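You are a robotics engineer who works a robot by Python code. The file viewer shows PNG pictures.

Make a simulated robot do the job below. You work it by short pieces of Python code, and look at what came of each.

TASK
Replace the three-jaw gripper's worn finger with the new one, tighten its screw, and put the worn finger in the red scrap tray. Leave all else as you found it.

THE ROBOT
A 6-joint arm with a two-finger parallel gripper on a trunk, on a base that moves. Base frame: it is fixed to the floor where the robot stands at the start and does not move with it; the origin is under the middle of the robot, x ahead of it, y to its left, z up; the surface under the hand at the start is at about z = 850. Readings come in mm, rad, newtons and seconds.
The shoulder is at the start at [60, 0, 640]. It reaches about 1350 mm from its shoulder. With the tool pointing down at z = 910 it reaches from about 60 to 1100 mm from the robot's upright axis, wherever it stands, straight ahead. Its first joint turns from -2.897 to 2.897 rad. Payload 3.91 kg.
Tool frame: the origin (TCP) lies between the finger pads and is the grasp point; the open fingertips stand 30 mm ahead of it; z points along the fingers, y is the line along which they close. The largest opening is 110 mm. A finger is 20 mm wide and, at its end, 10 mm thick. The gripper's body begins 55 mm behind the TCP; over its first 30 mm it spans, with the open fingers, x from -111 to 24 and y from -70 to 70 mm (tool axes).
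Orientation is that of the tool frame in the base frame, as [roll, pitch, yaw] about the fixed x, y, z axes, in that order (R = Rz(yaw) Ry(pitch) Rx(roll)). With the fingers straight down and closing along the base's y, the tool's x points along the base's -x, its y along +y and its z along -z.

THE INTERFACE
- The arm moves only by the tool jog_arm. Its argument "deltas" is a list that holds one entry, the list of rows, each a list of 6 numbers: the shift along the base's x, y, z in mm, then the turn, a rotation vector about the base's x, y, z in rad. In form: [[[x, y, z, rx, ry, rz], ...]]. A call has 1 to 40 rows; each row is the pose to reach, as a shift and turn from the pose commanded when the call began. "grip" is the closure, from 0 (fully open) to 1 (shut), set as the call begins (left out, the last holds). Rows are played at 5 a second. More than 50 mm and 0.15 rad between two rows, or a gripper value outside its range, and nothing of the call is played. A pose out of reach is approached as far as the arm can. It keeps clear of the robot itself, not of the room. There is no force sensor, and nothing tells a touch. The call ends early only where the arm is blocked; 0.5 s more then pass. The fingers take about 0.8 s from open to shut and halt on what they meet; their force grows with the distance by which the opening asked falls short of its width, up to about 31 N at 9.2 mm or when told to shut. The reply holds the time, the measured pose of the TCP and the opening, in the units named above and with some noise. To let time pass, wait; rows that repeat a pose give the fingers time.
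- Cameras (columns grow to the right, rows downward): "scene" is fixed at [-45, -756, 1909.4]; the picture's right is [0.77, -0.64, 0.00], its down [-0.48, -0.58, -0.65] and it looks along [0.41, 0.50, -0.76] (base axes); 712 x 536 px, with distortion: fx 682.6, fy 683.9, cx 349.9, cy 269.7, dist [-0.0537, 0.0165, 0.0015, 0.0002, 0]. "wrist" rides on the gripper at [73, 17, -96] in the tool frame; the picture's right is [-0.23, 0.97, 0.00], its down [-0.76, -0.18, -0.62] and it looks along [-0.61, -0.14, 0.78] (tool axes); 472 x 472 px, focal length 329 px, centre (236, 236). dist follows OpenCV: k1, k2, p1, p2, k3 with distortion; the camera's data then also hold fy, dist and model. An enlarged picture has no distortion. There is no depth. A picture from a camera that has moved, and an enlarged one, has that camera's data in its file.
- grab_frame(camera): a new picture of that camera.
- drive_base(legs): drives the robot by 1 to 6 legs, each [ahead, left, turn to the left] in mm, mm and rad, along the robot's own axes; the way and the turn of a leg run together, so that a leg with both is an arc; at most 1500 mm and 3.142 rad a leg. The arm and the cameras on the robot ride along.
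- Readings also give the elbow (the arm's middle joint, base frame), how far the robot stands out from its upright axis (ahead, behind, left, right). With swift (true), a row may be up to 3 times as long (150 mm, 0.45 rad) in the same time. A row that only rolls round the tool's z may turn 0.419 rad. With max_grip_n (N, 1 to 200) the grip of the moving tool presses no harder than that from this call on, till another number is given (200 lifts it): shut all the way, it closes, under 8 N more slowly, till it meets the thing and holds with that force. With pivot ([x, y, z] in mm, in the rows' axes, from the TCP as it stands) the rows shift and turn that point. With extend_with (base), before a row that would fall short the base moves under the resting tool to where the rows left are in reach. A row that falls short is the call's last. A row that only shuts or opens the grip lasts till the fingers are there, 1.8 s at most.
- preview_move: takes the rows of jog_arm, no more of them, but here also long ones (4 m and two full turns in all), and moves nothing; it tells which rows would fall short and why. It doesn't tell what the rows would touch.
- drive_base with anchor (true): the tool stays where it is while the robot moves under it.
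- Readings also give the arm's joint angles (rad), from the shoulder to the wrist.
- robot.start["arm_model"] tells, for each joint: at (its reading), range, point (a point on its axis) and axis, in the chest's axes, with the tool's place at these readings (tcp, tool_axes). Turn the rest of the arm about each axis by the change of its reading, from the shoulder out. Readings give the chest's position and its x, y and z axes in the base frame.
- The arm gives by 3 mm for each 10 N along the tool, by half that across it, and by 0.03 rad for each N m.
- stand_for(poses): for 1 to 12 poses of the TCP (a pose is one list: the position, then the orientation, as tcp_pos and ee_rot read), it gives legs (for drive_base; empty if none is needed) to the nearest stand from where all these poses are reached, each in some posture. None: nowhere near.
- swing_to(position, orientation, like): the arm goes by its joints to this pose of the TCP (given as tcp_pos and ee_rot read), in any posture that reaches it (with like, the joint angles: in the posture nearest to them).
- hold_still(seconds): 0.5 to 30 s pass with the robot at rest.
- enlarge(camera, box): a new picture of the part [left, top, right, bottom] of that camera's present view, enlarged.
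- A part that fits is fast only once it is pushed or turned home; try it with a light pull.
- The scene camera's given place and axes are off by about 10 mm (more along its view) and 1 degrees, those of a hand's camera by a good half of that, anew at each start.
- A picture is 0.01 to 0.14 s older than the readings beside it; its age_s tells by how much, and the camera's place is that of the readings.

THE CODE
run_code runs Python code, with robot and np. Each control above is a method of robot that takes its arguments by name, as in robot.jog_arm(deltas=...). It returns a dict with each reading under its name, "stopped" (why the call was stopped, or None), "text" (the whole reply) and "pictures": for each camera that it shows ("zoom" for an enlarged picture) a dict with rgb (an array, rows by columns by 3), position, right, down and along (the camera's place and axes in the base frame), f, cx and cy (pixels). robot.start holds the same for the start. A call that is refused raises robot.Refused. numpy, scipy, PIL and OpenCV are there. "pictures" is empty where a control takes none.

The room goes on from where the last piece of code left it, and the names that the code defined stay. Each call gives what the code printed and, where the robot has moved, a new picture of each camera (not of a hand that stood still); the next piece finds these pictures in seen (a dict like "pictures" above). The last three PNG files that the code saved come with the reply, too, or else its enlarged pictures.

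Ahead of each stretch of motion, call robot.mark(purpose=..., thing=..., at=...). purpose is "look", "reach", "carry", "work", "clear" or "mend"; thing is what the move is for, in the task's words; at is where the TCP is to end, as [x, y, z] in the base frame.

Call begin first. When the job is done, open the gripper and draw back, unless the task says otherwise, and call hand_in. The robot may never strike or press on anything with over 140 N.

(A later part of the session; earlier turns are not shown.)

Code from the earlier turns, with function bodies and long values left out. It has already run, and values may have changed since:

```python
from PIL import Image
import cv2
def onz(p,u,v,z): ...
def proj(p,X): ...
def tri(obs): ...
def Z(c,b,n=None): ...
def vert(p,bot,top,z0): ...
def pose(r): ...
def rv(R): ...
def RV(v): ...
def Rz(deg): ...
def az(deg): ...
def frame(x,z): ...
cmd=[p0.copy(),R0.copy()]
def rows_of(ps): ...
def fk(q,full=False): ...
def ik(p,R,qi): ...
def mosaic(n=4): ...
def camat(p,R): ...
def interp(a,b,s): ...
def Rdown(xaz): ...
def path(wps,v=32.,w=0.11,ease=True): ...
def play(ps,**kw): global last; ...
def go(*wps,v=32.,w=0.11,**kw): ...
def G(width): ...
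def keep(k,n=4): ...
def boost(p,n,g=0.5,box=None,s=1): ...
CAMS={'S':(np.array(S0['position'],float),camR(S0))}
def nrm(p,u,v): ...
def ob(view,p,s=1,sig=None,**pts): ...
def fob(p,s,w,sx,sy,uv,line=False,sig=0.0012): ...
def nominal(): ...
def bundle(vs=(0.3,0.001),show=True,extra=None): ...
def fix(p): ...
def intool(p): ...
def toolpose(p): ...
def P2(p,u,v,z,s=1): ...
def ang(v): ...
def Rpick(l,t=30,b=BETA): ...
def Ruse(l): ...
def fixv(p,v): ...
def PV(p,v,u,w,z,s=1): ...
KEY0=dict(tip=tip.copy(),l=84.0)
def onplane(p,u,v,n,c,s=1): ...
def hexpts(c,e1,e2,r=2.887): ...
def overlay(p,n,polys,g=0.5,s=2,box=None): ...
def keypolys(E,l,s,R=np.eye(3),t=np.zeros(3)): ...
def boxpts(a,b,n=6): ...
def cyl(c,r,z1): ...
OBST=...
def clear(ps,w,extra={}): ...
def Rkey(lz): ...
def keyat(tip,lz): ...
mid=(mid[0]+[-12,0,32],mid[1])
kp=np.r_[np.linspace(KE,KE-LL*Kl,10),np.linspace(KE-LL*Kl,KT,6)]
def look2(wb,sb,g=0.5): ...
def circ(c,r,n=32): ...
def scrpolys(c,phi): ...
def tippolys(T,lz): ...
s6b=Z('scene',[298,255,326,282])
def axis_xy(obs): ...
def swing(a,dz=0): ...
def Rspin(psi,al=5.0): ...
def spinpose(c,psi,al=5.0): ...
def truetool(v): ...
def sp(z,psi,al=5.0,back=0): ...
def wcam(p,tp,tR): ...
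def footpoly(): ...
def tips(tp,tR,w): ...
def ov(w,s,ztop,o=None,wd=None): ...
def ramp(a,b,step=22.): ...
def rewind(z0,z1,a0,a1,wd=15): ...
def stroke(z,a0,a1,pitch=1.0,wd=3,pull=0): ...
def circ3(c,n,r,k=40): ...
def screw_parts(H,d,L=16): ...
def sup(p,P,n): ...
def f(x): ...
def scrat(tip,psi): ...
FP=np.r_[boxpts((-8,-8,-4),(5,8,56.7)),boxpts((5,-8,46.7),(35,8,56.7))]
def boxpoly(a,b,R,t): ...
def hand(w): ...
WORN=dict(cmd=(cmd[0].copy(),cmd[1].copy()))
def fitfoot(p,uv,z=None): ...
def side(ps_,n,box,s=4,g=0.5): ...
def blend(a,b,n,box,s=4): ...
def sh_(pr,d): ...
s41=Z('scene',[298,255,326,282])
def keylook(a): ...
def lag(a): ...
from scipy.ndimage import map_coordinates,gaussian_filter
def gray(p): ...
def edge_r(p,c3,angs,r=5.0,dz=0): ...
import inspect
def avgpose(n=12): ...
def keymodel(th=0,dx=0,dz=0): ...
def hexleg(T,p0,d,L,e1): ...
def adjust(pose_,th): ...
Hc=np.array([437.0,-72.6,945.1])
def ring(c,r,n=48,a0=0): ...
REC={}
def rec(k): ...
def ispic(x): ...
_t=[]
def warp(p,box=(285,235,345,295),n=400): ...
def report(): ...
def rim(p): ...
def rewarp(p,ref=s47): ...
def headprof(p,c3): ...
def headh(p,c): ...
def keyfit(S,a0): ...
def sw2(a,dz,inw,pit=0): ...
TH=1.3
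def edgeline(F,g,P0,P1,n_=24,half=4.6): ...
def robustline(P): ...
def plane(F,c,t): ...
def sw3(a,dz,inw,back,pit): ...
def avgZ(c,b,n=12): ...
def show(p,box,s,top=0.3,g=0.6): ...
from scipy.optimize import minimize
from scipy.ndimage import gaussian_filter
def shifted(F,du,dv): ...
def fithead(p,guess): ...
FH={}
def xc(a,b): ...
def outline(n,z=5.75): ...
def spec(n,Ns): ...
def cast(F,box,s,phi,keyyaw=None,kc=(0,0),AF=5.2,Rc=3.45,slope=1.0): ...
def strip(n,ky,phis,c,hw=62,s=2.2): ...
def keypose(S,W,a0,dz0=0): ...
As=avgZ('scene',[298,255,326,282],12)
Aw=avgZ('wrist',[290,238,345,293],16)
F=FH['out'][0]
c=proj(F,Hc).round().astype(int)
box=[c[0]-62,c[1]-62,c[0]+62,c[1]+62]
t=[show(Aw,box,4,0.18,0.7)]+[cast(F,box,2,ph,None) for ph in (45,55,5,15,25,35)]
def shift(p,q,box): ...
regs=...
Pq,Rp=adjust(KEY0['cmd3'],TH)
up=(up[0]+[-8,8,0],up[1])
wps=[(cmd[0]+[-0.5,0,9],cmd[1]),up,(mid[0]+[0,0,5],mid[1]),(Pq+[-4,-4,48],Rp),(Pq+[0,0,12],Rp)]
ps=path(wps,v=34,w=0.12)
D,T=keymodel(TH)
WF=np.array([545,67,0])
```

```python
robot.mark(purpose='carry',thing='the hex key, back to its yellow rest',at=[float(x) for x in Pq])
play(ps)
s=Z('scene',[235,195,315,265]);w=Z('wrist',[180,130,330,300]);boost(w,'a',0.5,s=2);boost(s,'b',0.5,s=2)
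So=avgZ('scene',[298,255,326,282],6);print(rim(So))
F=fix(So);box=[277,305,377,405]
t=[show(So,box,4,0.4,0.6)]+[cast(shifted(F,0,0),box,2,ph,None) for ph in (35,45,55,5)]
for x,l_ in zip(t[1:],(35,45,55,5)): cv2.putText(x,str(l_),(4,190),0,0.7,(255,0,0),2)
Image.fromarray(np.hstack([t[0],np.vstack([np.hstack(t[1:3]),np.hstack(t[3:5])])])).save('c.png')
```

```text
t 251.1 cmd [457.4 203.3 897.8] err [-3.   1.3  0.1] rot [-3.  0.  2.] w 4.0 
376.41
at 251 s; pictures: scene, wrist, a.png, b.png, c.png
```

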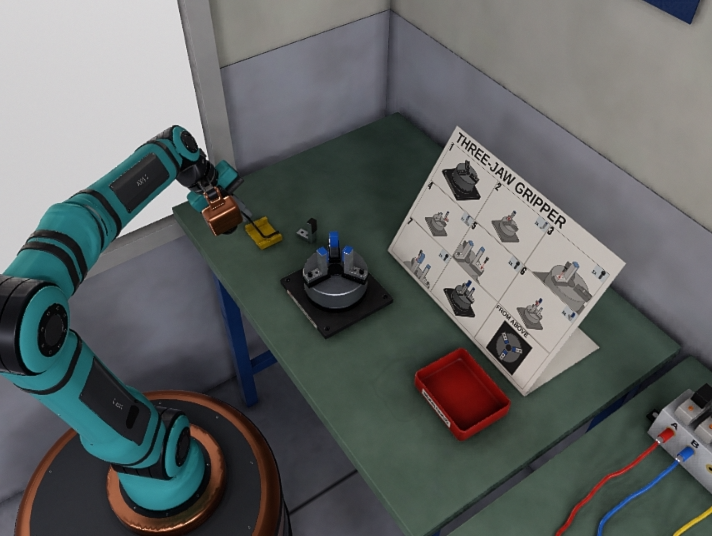

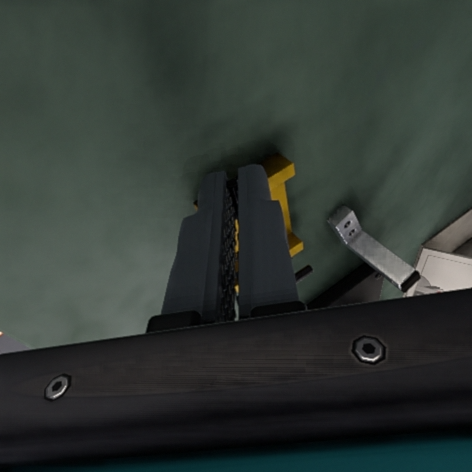

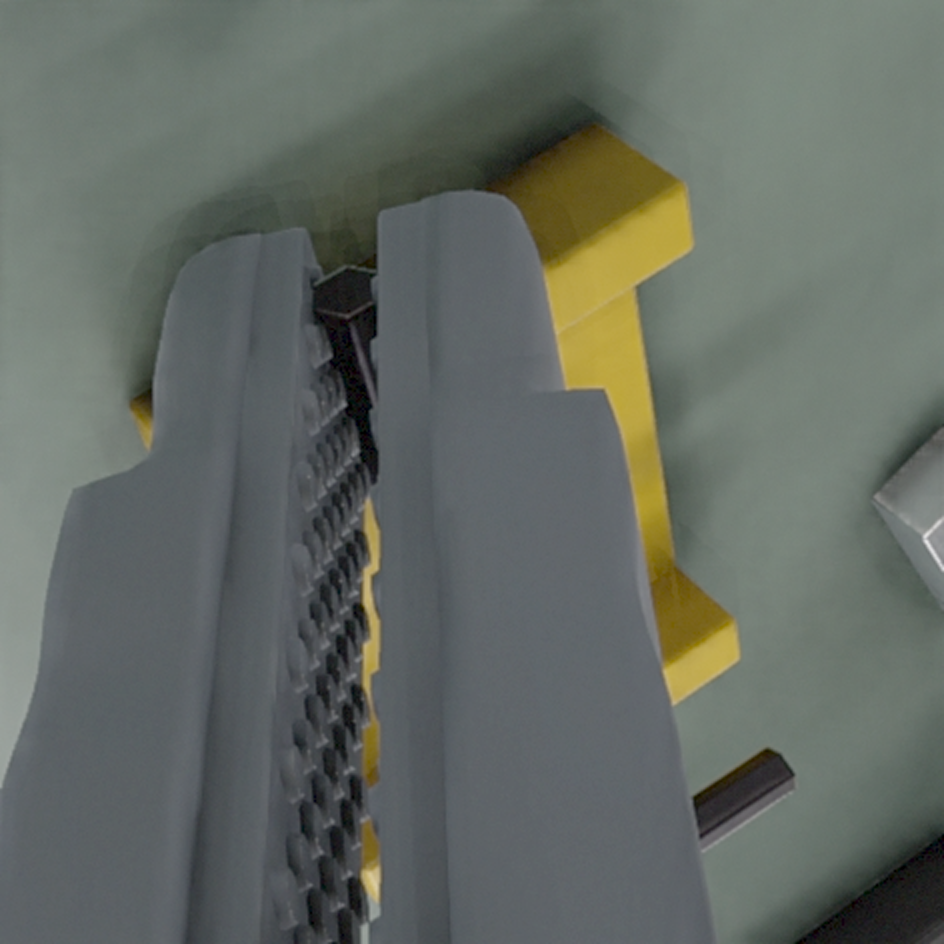

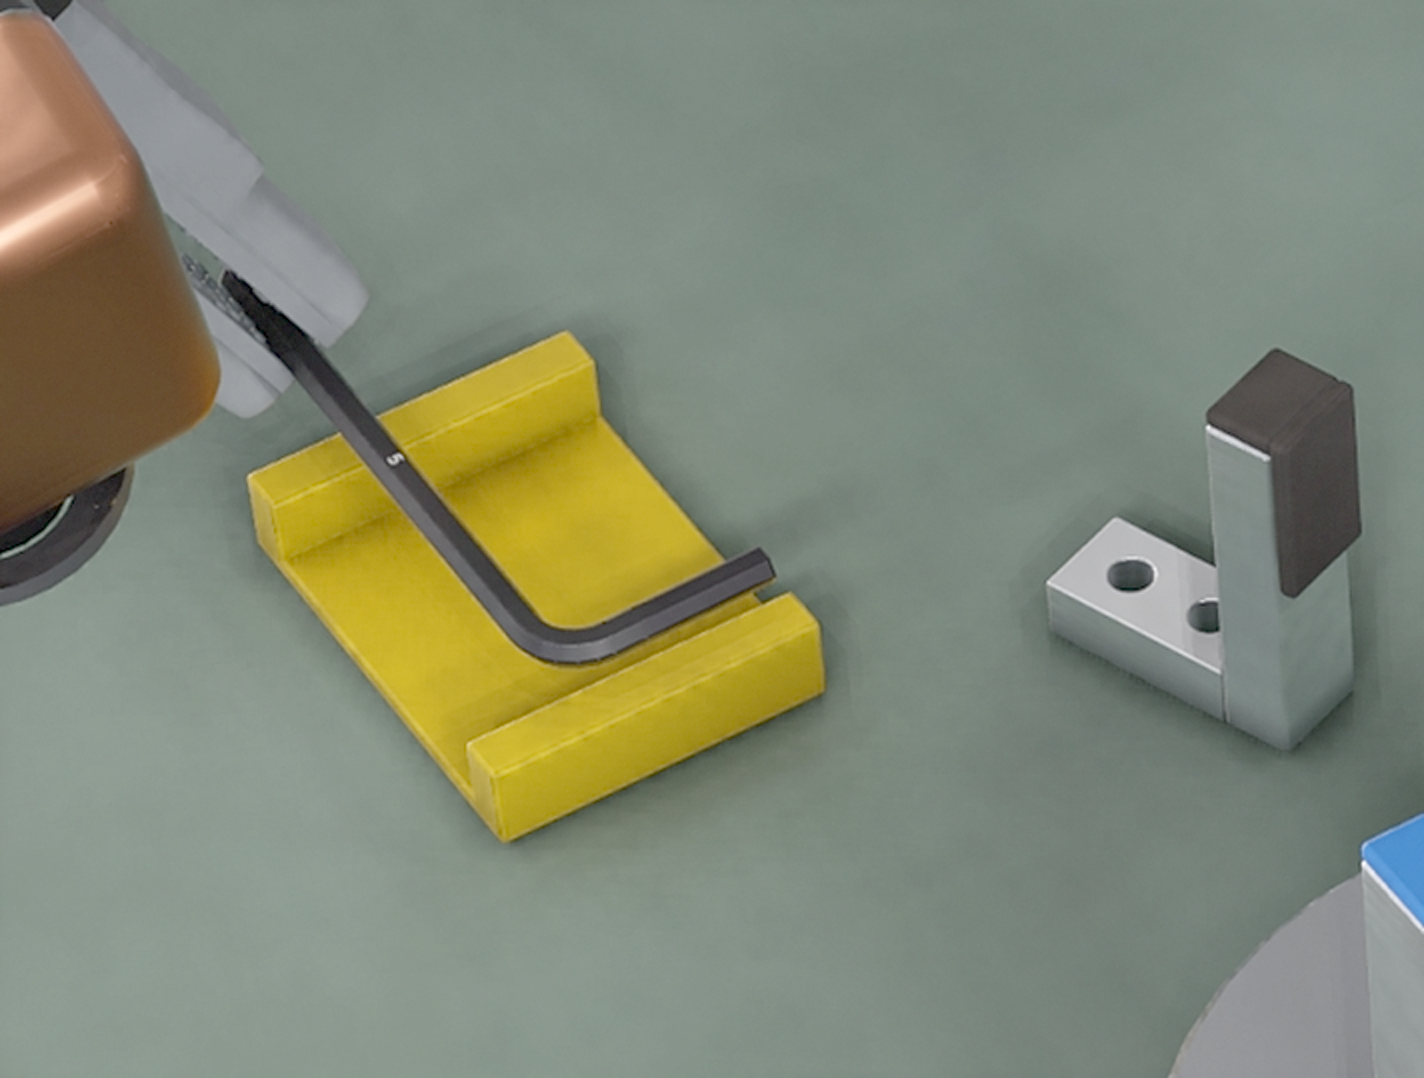

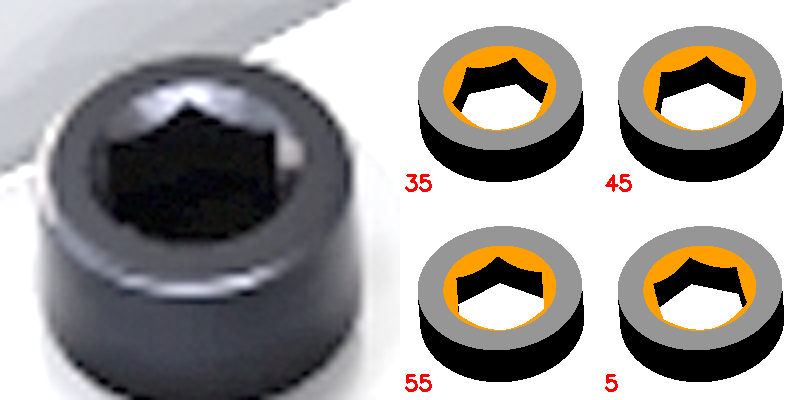

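```python
kc=T(kp)@Rp.T+Pq+[-2,1.2,0.3];print(kc[[0,9,15]].round(1))
cands=[]
for k,v in _t:
    if k.startswith('v'): continue
    if np.linalg.norm(np.array(v['position'])-CAMS['S'][0])<1:
        uv=proj(fix(v),kc[9]);h,w_=v['rgb'].shape[:2]
        if 0<uv[0]<w_ and 0<uv[1]<h and v['f']>1500: cands.append((k,v));print(k,round(v['f']))
overlay(fix(s),'b',[np.r_[kc,kc[::-1]],np.r_[kc,kc[::-1]]+[0,0,12]])
tiles=[]
for k,v in cands[:4]:
    q=rewarp(v,s);overlay(fix(q),'m',[np.r_[kc,kc[::-1]]],s=1);t=np.array(Image.open('m.png'));cv2.putText(t,k,(4,24),0,0.8,(255,0,0),2);tiles.append(t)
while len(tiles)<4: tiles.append(tiles[0]*0)
Image.fromarray(np.vstack([np.hstack(tiles[:2]),np.hstack(tiles[2:])])).save('a.png')
```

```text
[[467.5 207.5 865.7]
 [457.9 115.6 865.7]
 [490.3 112.3 865.7]]
sK 4590
sG 2831
s3 5240
SL 5665
s11 6680
s42 6680
S67 5665
S74 5665
SU 5665
SL2 5665
REC[in][S] 4332
REC[-28][S] 4332
REC[-41][S] 4332
at 251 s; pictures: b.png, m.png, a.png
```

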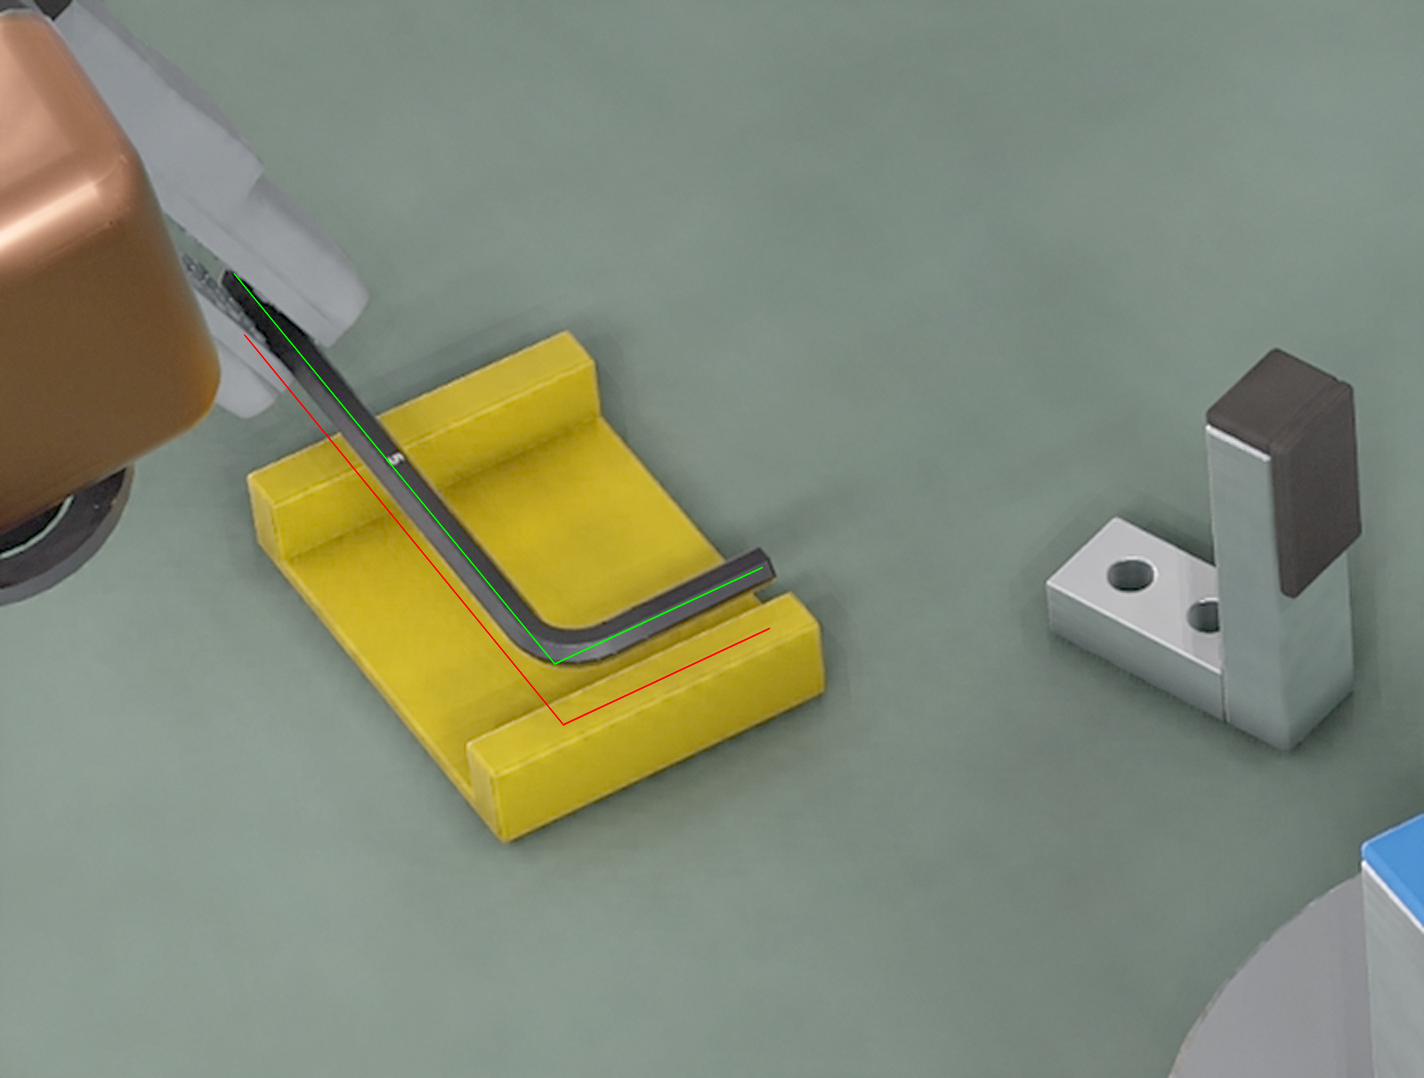

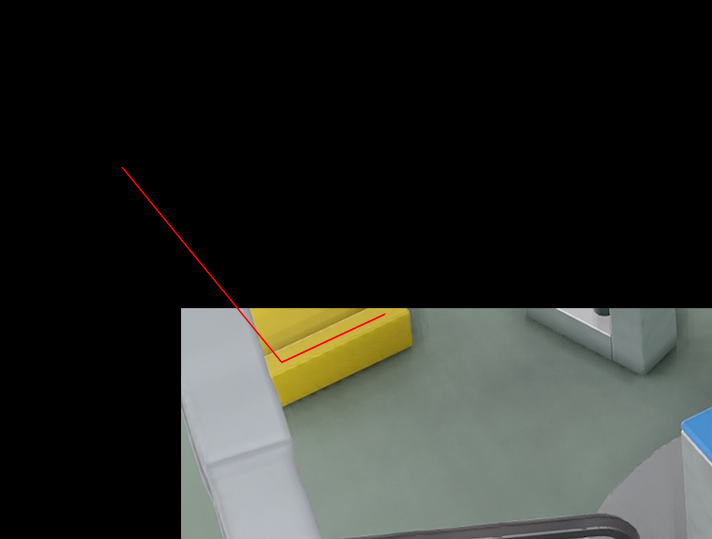

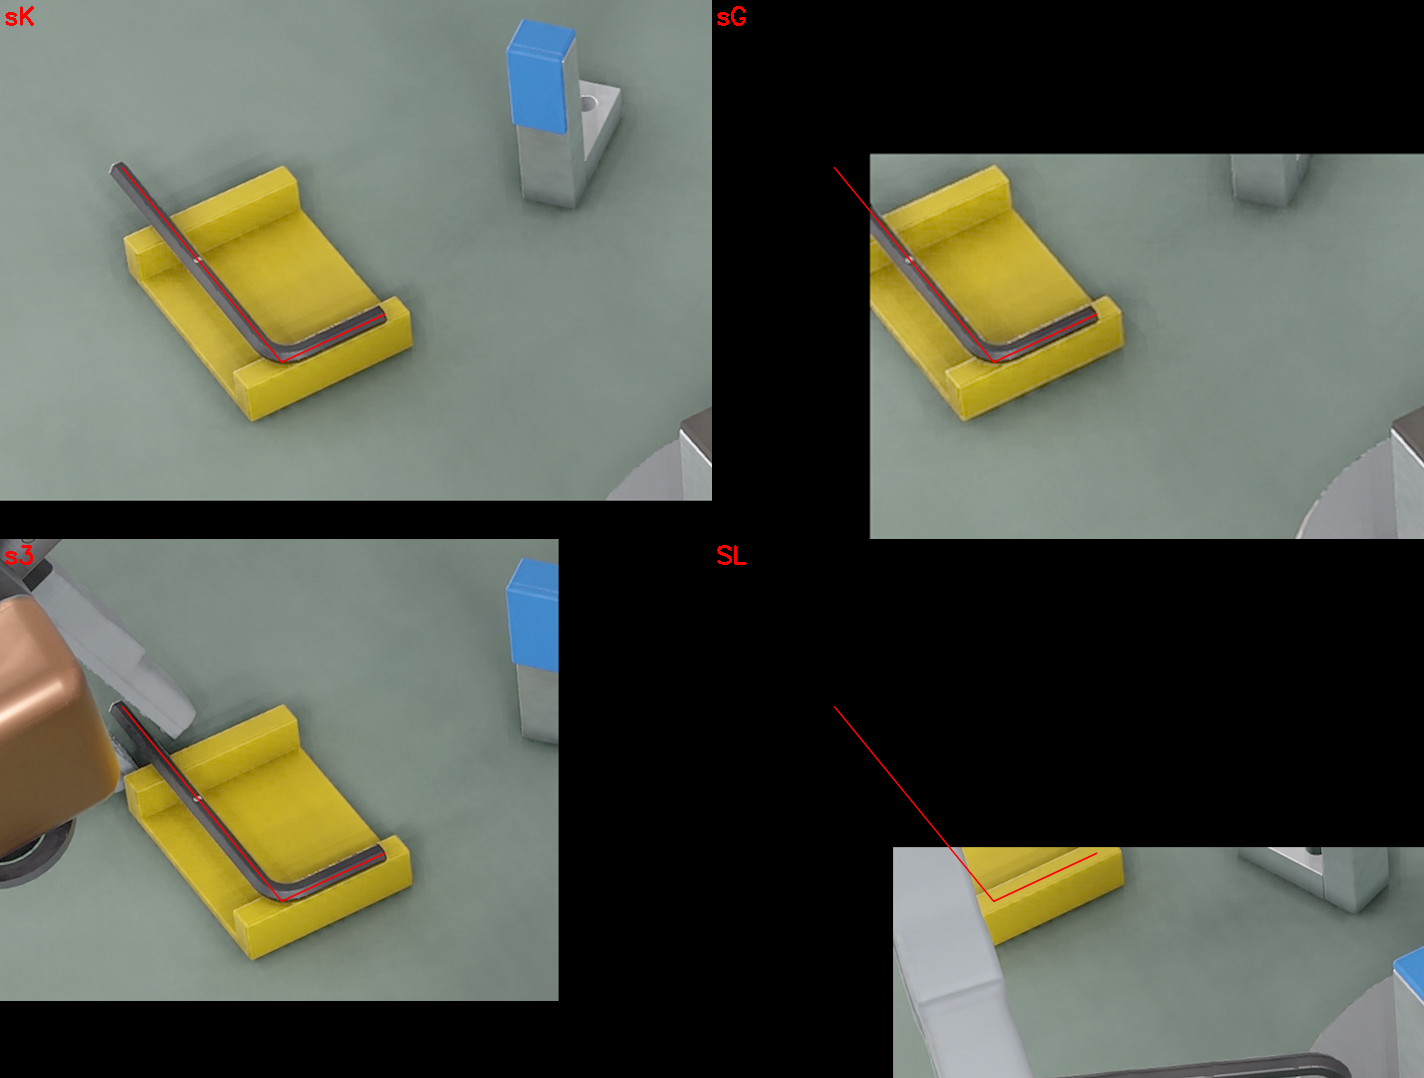

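```python
play([(Pq+[0,0,z],Rp) for z in (7,3,0.6,0.2)])
robot.mark(purpose='clear',thing='the hex key',at=[float(x) for x in Pq-30*Rp[:,2]])
play([(cmd[0].copy(),Rp)],grip=G(12))
play([(Pq+[0,0,0.2]-d*Rp[:,2],Rp) for d in (5,16,30)])
s=Z('scene',[235,195,315,265]);overlay(fix(s),'a',[np.r_[kc,kc[::-1]]])
st=Z('scene',[405,338,520,445]);boost(st,'b',0.5,s=2)
print(WORN,np.array(FP).min(0),np.array(FP).max(0))
```

```text
t 252.1 cmd [457.4 203.3 886. ] err [-2.2  2.4  0.9] rot [-3.  0.  2.] w 4.0 
t 252.9 cmd [457.4 203.3 886. ] err [-3.4  0.5 -0.4] rot [ 5. -3.  4.] w 11.8 
t 254.0 cmd [443.3 210.7 911.5] err [-2.8  0.5  1.2] rot [ 5. -4.  4.] w 11.8 
{'cmd': (array([547. ,  66. , 905.2]), array([[-0.259,  0.966, -0.   ],
       [ 0.966,  0.259, -0.   ],
       [ 0.   , -0.   , -1.   ]]))} [-8. -8. -4.] [35.   8.  56.7]
at 254 s; pictures: scene, wrist, a.png, b.png
```

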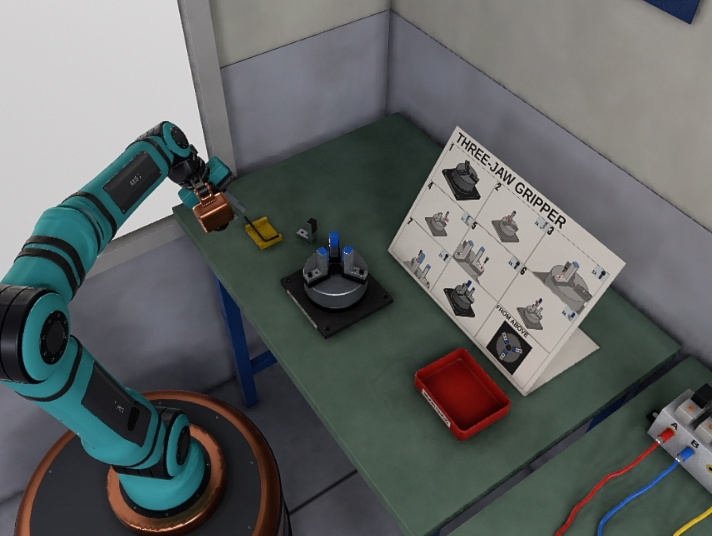

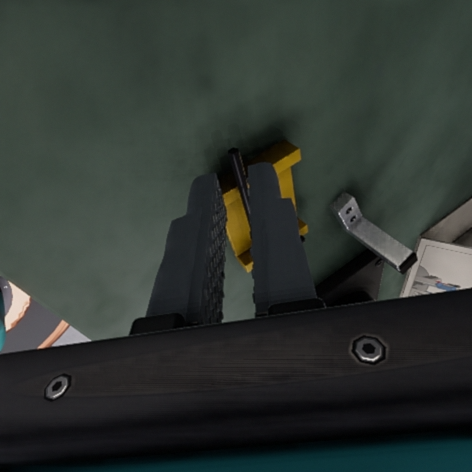

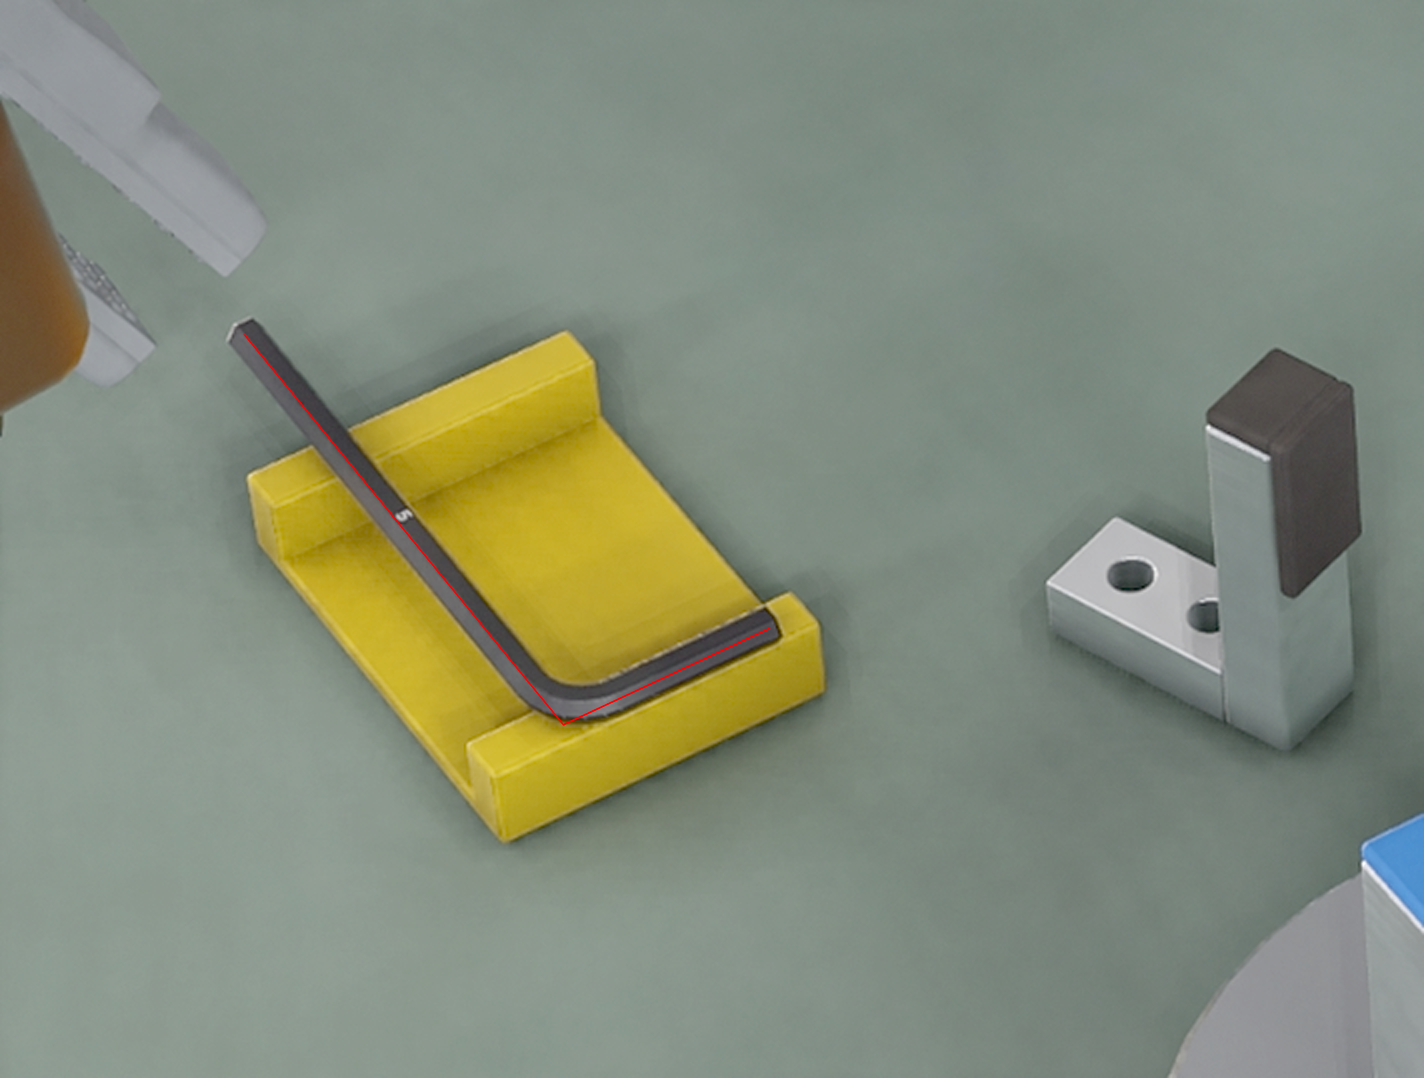

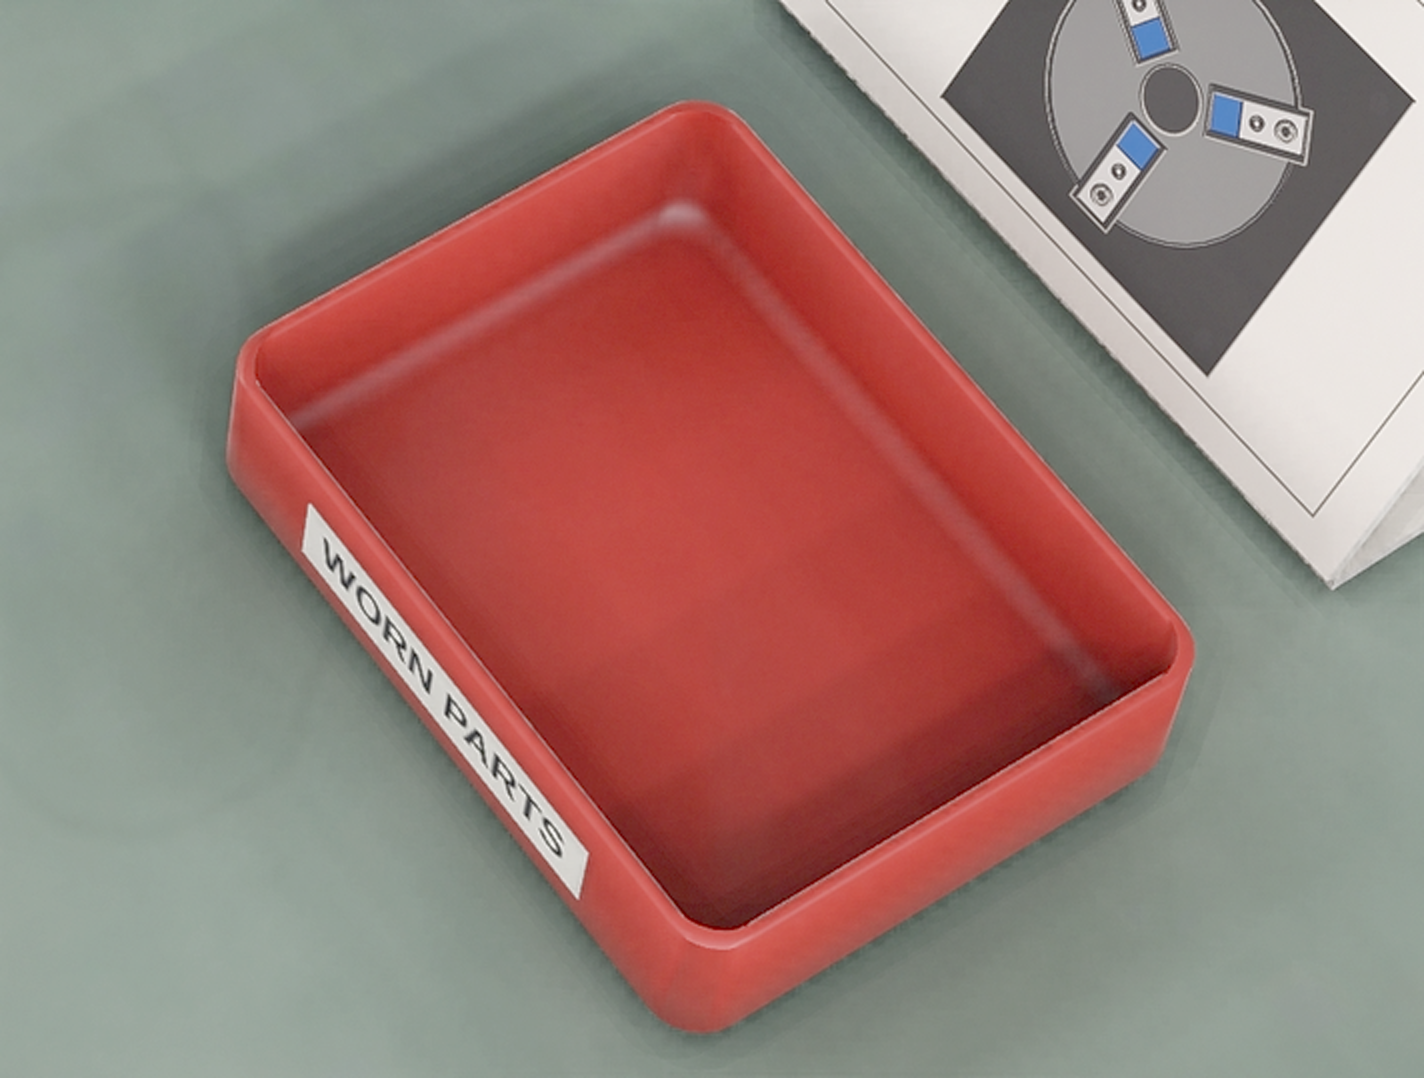

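```python
F=fix(st)
for H in (28,32,36,40):
    z=849.3+H;print(H,[onz(F,u/2,v/2,z)[:2].round(1) for u,v in [(222,355),(705,85),(1205,665),(720,965)]])
# side walls' feet on the table
print([onz(F,u/2,v/2,851)[:2].round(1) for u,v in [(240,490),(640,995),(760,1015),(1130,785)]])
Fs=fix(s)
print('worn post top',[onz(Fs,u/2,v/2,909.3).round(1) for u,v in [(1207,420),(1275,349),(1352,388),(1283,462)]])
print('worn foot',[onz(Fs,u/2,v/2,849.3).round(1) for u,v in [(1050,628),(1290,750),(1352,692)]])
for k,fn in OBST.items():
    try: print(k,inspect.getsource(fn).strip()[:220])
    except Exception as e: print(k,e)
```

```text
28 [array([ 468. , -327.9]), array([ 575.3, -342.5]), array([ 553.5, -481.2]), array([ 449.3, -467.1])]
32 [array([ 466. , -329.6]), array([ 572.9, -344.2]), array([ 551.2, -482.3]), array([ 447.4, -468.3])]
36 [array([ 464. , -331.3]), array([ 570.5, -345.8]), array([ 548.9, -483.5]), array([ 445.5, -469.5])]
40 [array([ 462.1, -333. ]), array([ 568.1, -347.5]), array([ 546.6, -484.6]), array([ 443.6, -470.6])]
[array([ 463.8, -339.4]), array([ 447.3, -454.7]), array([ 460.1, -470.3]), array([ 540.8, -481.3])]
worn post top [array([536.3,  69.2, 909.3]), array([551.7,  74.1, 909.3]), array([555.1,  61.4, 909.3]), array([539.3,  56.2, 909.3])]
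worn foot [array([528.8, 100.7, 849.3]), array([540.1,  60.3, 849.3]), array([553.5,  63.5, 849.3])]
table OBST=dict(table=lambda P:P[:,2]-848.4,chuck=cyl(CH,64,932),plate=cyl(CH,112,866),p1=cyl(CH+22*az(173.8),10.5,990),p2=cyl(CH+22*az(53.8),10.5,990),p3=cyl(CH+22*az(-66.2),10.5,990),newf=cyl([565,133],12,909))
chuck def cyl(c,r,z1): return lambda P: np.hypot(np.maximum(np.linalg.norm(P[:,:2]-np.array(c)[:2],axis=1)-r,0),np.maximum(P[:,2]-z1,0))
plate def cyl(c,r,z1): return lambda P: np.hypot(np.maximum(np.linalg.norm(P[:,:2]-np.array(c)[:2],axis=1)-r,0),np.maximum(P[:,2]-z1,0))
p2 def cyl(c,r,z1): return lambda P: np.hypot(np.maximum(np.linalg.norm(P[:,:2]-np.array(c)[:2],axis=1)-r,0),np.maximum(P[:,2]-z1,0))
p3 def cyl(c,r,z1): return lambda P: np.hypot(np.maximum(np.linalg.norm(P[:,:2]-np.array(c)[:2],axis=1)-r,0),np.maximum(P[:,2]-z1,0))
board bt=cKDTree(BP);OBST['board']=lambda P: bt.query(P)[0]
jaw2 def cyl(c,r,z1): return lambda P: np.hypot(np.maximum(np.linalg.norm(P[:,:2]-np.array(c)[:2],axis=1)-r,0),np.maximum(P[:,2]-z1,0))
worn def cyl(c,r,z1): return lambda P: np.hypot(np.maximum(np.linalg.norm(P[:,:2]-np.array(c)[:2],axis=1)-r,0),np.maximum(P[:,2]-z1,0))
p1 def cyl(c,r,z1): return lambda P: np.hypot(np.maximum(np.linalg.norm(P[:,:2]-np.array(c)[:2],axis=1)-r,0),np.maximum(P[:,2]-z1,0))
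at 254 s; pictures: none, as the robot has not moved
```

```python
Ty=RV([0,np.radians(-15),0])
if (Rdown(105)@Ty)[2,0]>0: Ty=Ty.T
def held(post,psi,zb=849.3):
    """hand pose with the worn finger upright, its post's axis at post and its sole at zb"""
    R=Rdown(psi)@Ty;Gp=np.array([post[0],post[1],zb+43.0]);return (Gp-13*R[:,2]-np.array([-1.7,1.0,0.8]),R)
pk=held((545.3,66.0),105.3);print(pk[0],pk[1].round(2))
pre=(pk[0]-48*pk[1][:,2],pk[1])
wps=[interp((cmd[0]+[0,0,25],cmd[1]),(pre[0]+[0,0,25],pre[1]),0.3),interp((cmd[0]+[0,0,60],cmd[1]),(pre[0]+[0,0,14],pre[1]),0.8),pre,(pk[0]-16*pk[1][:,2],pk[1]),pk]
ps=path(wps,v=26,w=0.11)
ob=OBST.pop('worn');print(len(ps),clear(ps,32));OBST['worn']=ob
print(clear(ps[:-4],32)['fing'],[p.round(0) for p,R in ps])
print(robot.preview_move(deltas=[rows_of(ps)])['text'][:300])
```

```text
[546.112  68.245 904.057] [[-0.25  0.96  0.07]
 [ 0.93  0.26 -0.25]
 [-0.26  0.   -0.97]]
11 {'body': (66.0, 'chuck', 10), 'copper': (9.8, 'p2', 10), 'cam': (107.0, 'table', 10), 'fing': (20.9, 'plate', 10)}
(29.1, 'worn', 6) [array([450., 202., 919.]), array([458., 191., 930.]), array([469., 177., 943.]), array([482., 160., 951.]), array([497., 140., 957.]), array([513., 120., 962.]), array([527., 101., 962.]), array([540.,  83., 952.]), array([544.,  76., 934.]), array([545.,  72., 917.]), array([546.,  68., 904.])]
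every row is in reach
at 254 s; pictures: scene, wrist
```

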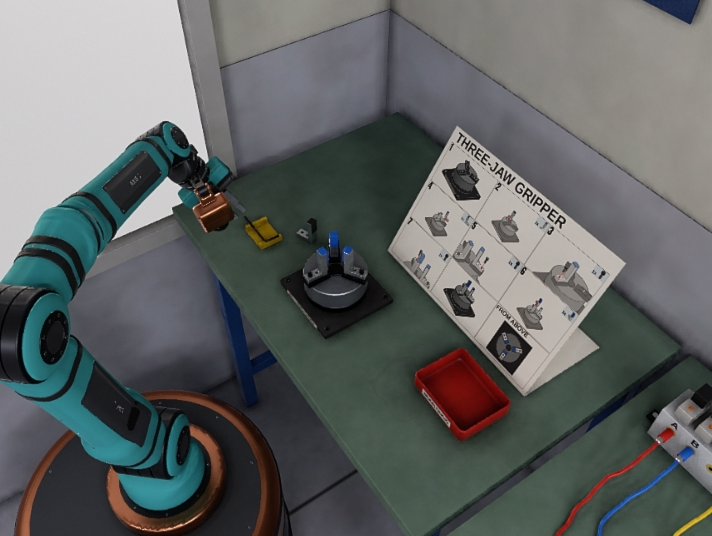

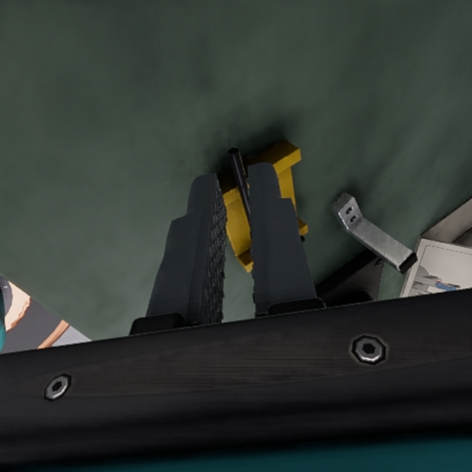

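```python
Ty=RV([0,np.radians(-25),0])
if (Rdown(105)@Ty)[2,0]>0: Ty=Ty.T
pk=held((545.3,66.0),105.3);pre=(pk[0]-50*pk[1][:,2],pk[1])
wps=[interp((cmd[0]+[0,0,25],cmd[1]),(pre[0]+[0,0,25],pre[1]),0.3),interp((cmd[0]+[0,0,60],cmd[1]),(pre[0]+[0,0,10],pre[1]),0.85),pre,(pk[0]-16*pk[1][:,2],pk[1]),pk]
ps=path(wps,v=22,w=0.11)
ob=OBST.pop('worn');c_=clear(ps,32);OBST['worn']=ob;print(len(ps),c_,[p.round(0) for p,R in ps])
tx=robot.preview_move(deltas=[rows_of(ps)])['text'];print(tx[:100])
assert min(v[0] for v in c_.values())>15 and 'every row is in reach' in tx
robot.mark(purpose='reach',thing='the worn finger',at=[float(x) for x in pk[0]])
play(ps,grip=G(32))
w=Z('wrist',[160,110,320,270]);boost(w,'a',0.5,s=2);s=Z('scene',[265,170,365,280]);boost(s,'b',0.5,s=2)
```

```text
12 {'body': (76.8, 'chuck', 11), 'copper': (24.3, 'p2', 11), 'cam': (85.1, 'table', 11), 'fing': (21.1, 'plate', 11)} [array([449., 204., 918.]), array([456., 194., 928.]), array([465., 183., 939.]), array([476., 170., 949.]), array([490., 153., 952.]), array([504., 135., 955.]), array([518., 117., 959.]), array([531., 101., 956.]), array([541.,  89., 944.]), array([543.,  81., 927.]), array([544.,  75., 914.]), array([546.,  70., 903.])]
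every row is in reach
t 257.1 cmd [545.6  70.3 903.3] err [-2.6  1.2  0.2] rot [-1. -3.  0.] w 32.2
at 257 s; pictures: scene, wrist, a.png, b.png
```

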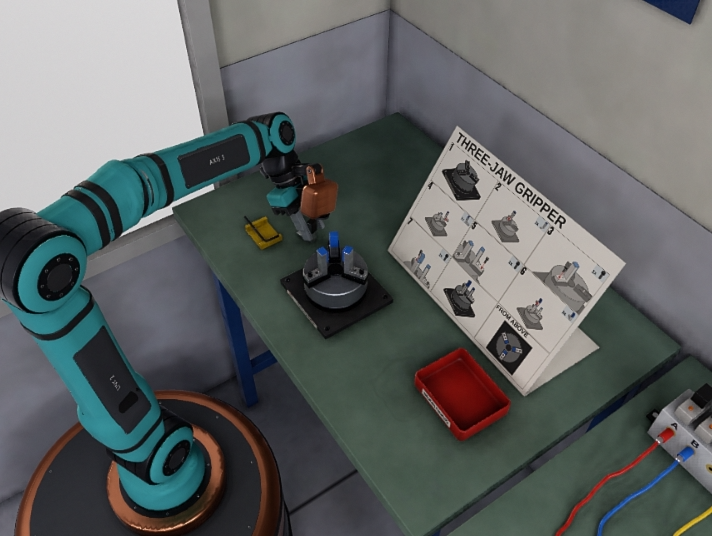

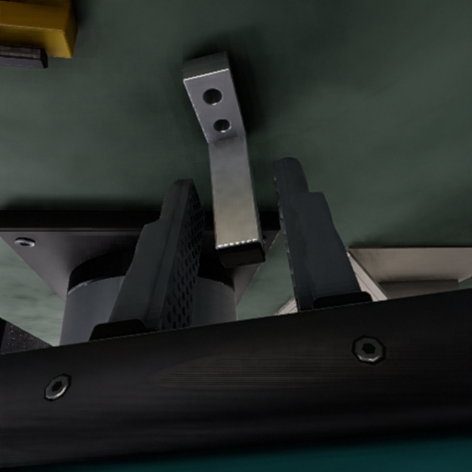

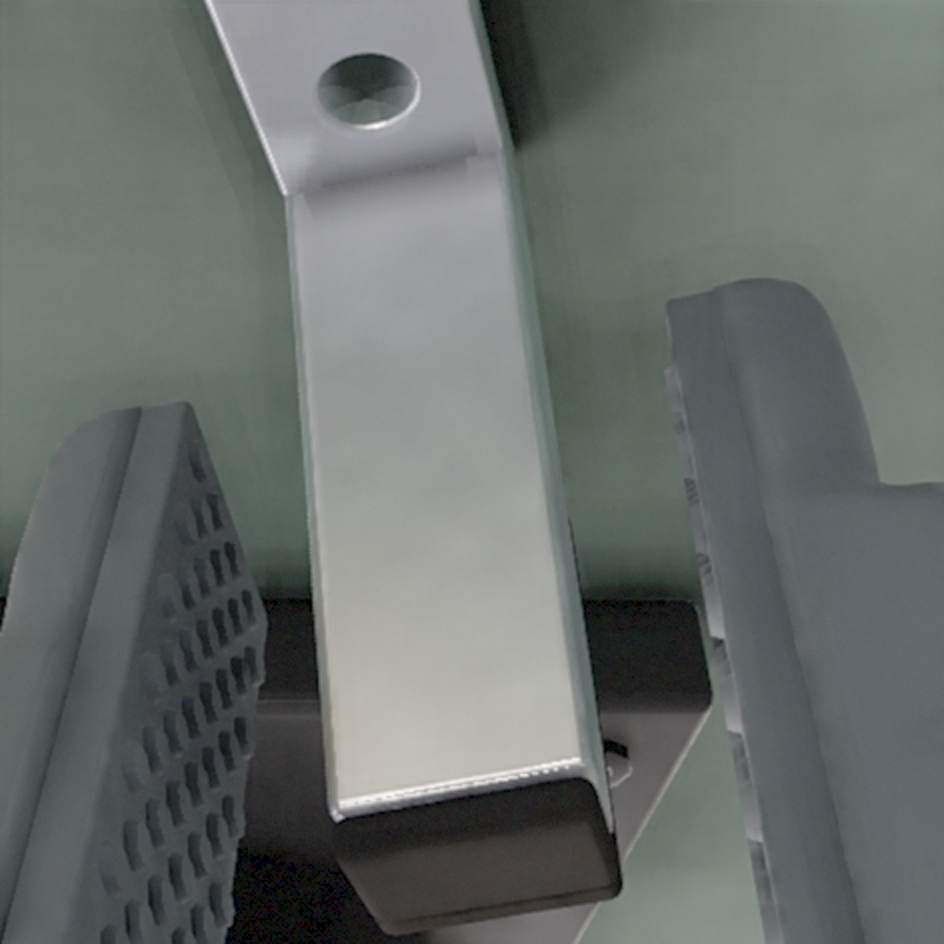

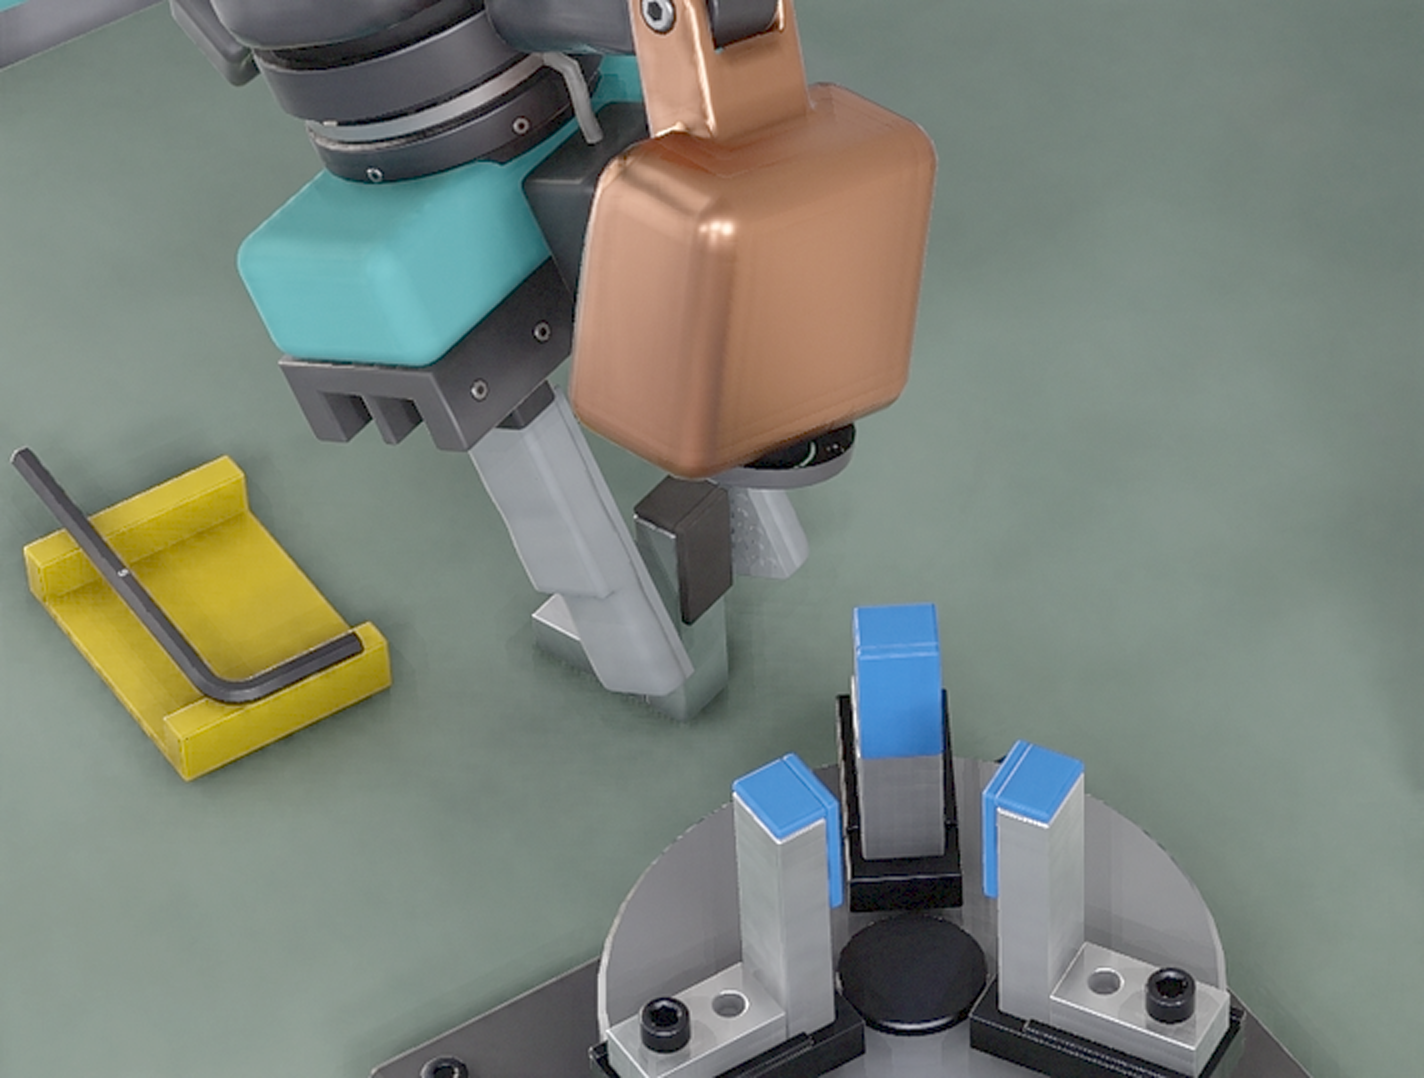

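```python
R0=Rdown(105.3);Wp=np.array(FP)@R0.T+np.array([545.3,66.0,906.0]);HP=(Wp-(pk[0]+[-1.7,1.0,0.8]))@pk[1]
TC=np.array([507.2,-407.5,0]);u_=az(82.3);v_=az(-7.7)
rimp=np.array([TC+a*u_+b*v_+[0,0,z] for z in (860,872,885.3) for a,b in [(a,b) for a in np.linspace(-70,70,40) for b in (-53,53)]+[(a,b) for a in (-70,70) for b in np.linspace(-53,53,30)]])
from scipy.spatial import cKDTree
tt_=cKDTree(rimp);OBST['tray']=lambda P: tt_.query(P)[0];OBST.pop('worn',None)
PL=(503.5,-419.5)
wps=[held((545.3,70),105.3,885),held((543,66),104,965),held((538,15),101,1010),held((530,-70),97,1022),held((520,-190),91,1008),held((508,-350),84,950),held(PL,82.3,905),held(PL,82.3,866)]
ps=path(wps,v=38,w=0.11)
tb=OBST.pop('table');c_=clear(ps[1:],16,{'part':HP});OBST['table']=tb;print(len(ps),c_)
tx=robot.preview_move(deltas=[rows_of(ps)])['text'];print(tx[:100])
assert min(v[0] for v in c_.values())>18 and 'every row is in reach' in tx
robot.mark(purpose='carry',thing='the worn finger, to the red scrap tray',at=[float(x) for x in held(PL,82.3,852.5)[0]])
r=play([(cmd[0].copy(),cmd[1].copy())],grip=1.0)
assert 13<r['grip_width']<18
play(ps)
w=Z('wrist',[130,20,350,290]);boost(w,'a',0.5,s=2);s=Z('scene',[395,300,530,445]);boost(s,'b',0.5,s=2)
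```

```text
20 {'body': (74.9, 'tray', 18), 'copper': (58.3, 'p2', 0), 'cam': (78.7, 'tray', 18), 'fing': (34.9, 'tray', 18), 'part': (25.5, 'p3', 8)}
every row is in reach
t 257.7 cmd [545.6  70.3 903.3] err [-3.1  1.4  0. ] rot [ 2. -2.  2.] w 15.2 
t 262.8 cmd [ 505.9 -415.1  920. ] err [-2.9 -0.9  0.9] rot [ 5. -3. -0.] w 15.2
at 263 s; pictures: scene, wrist, a.png, b.png
```

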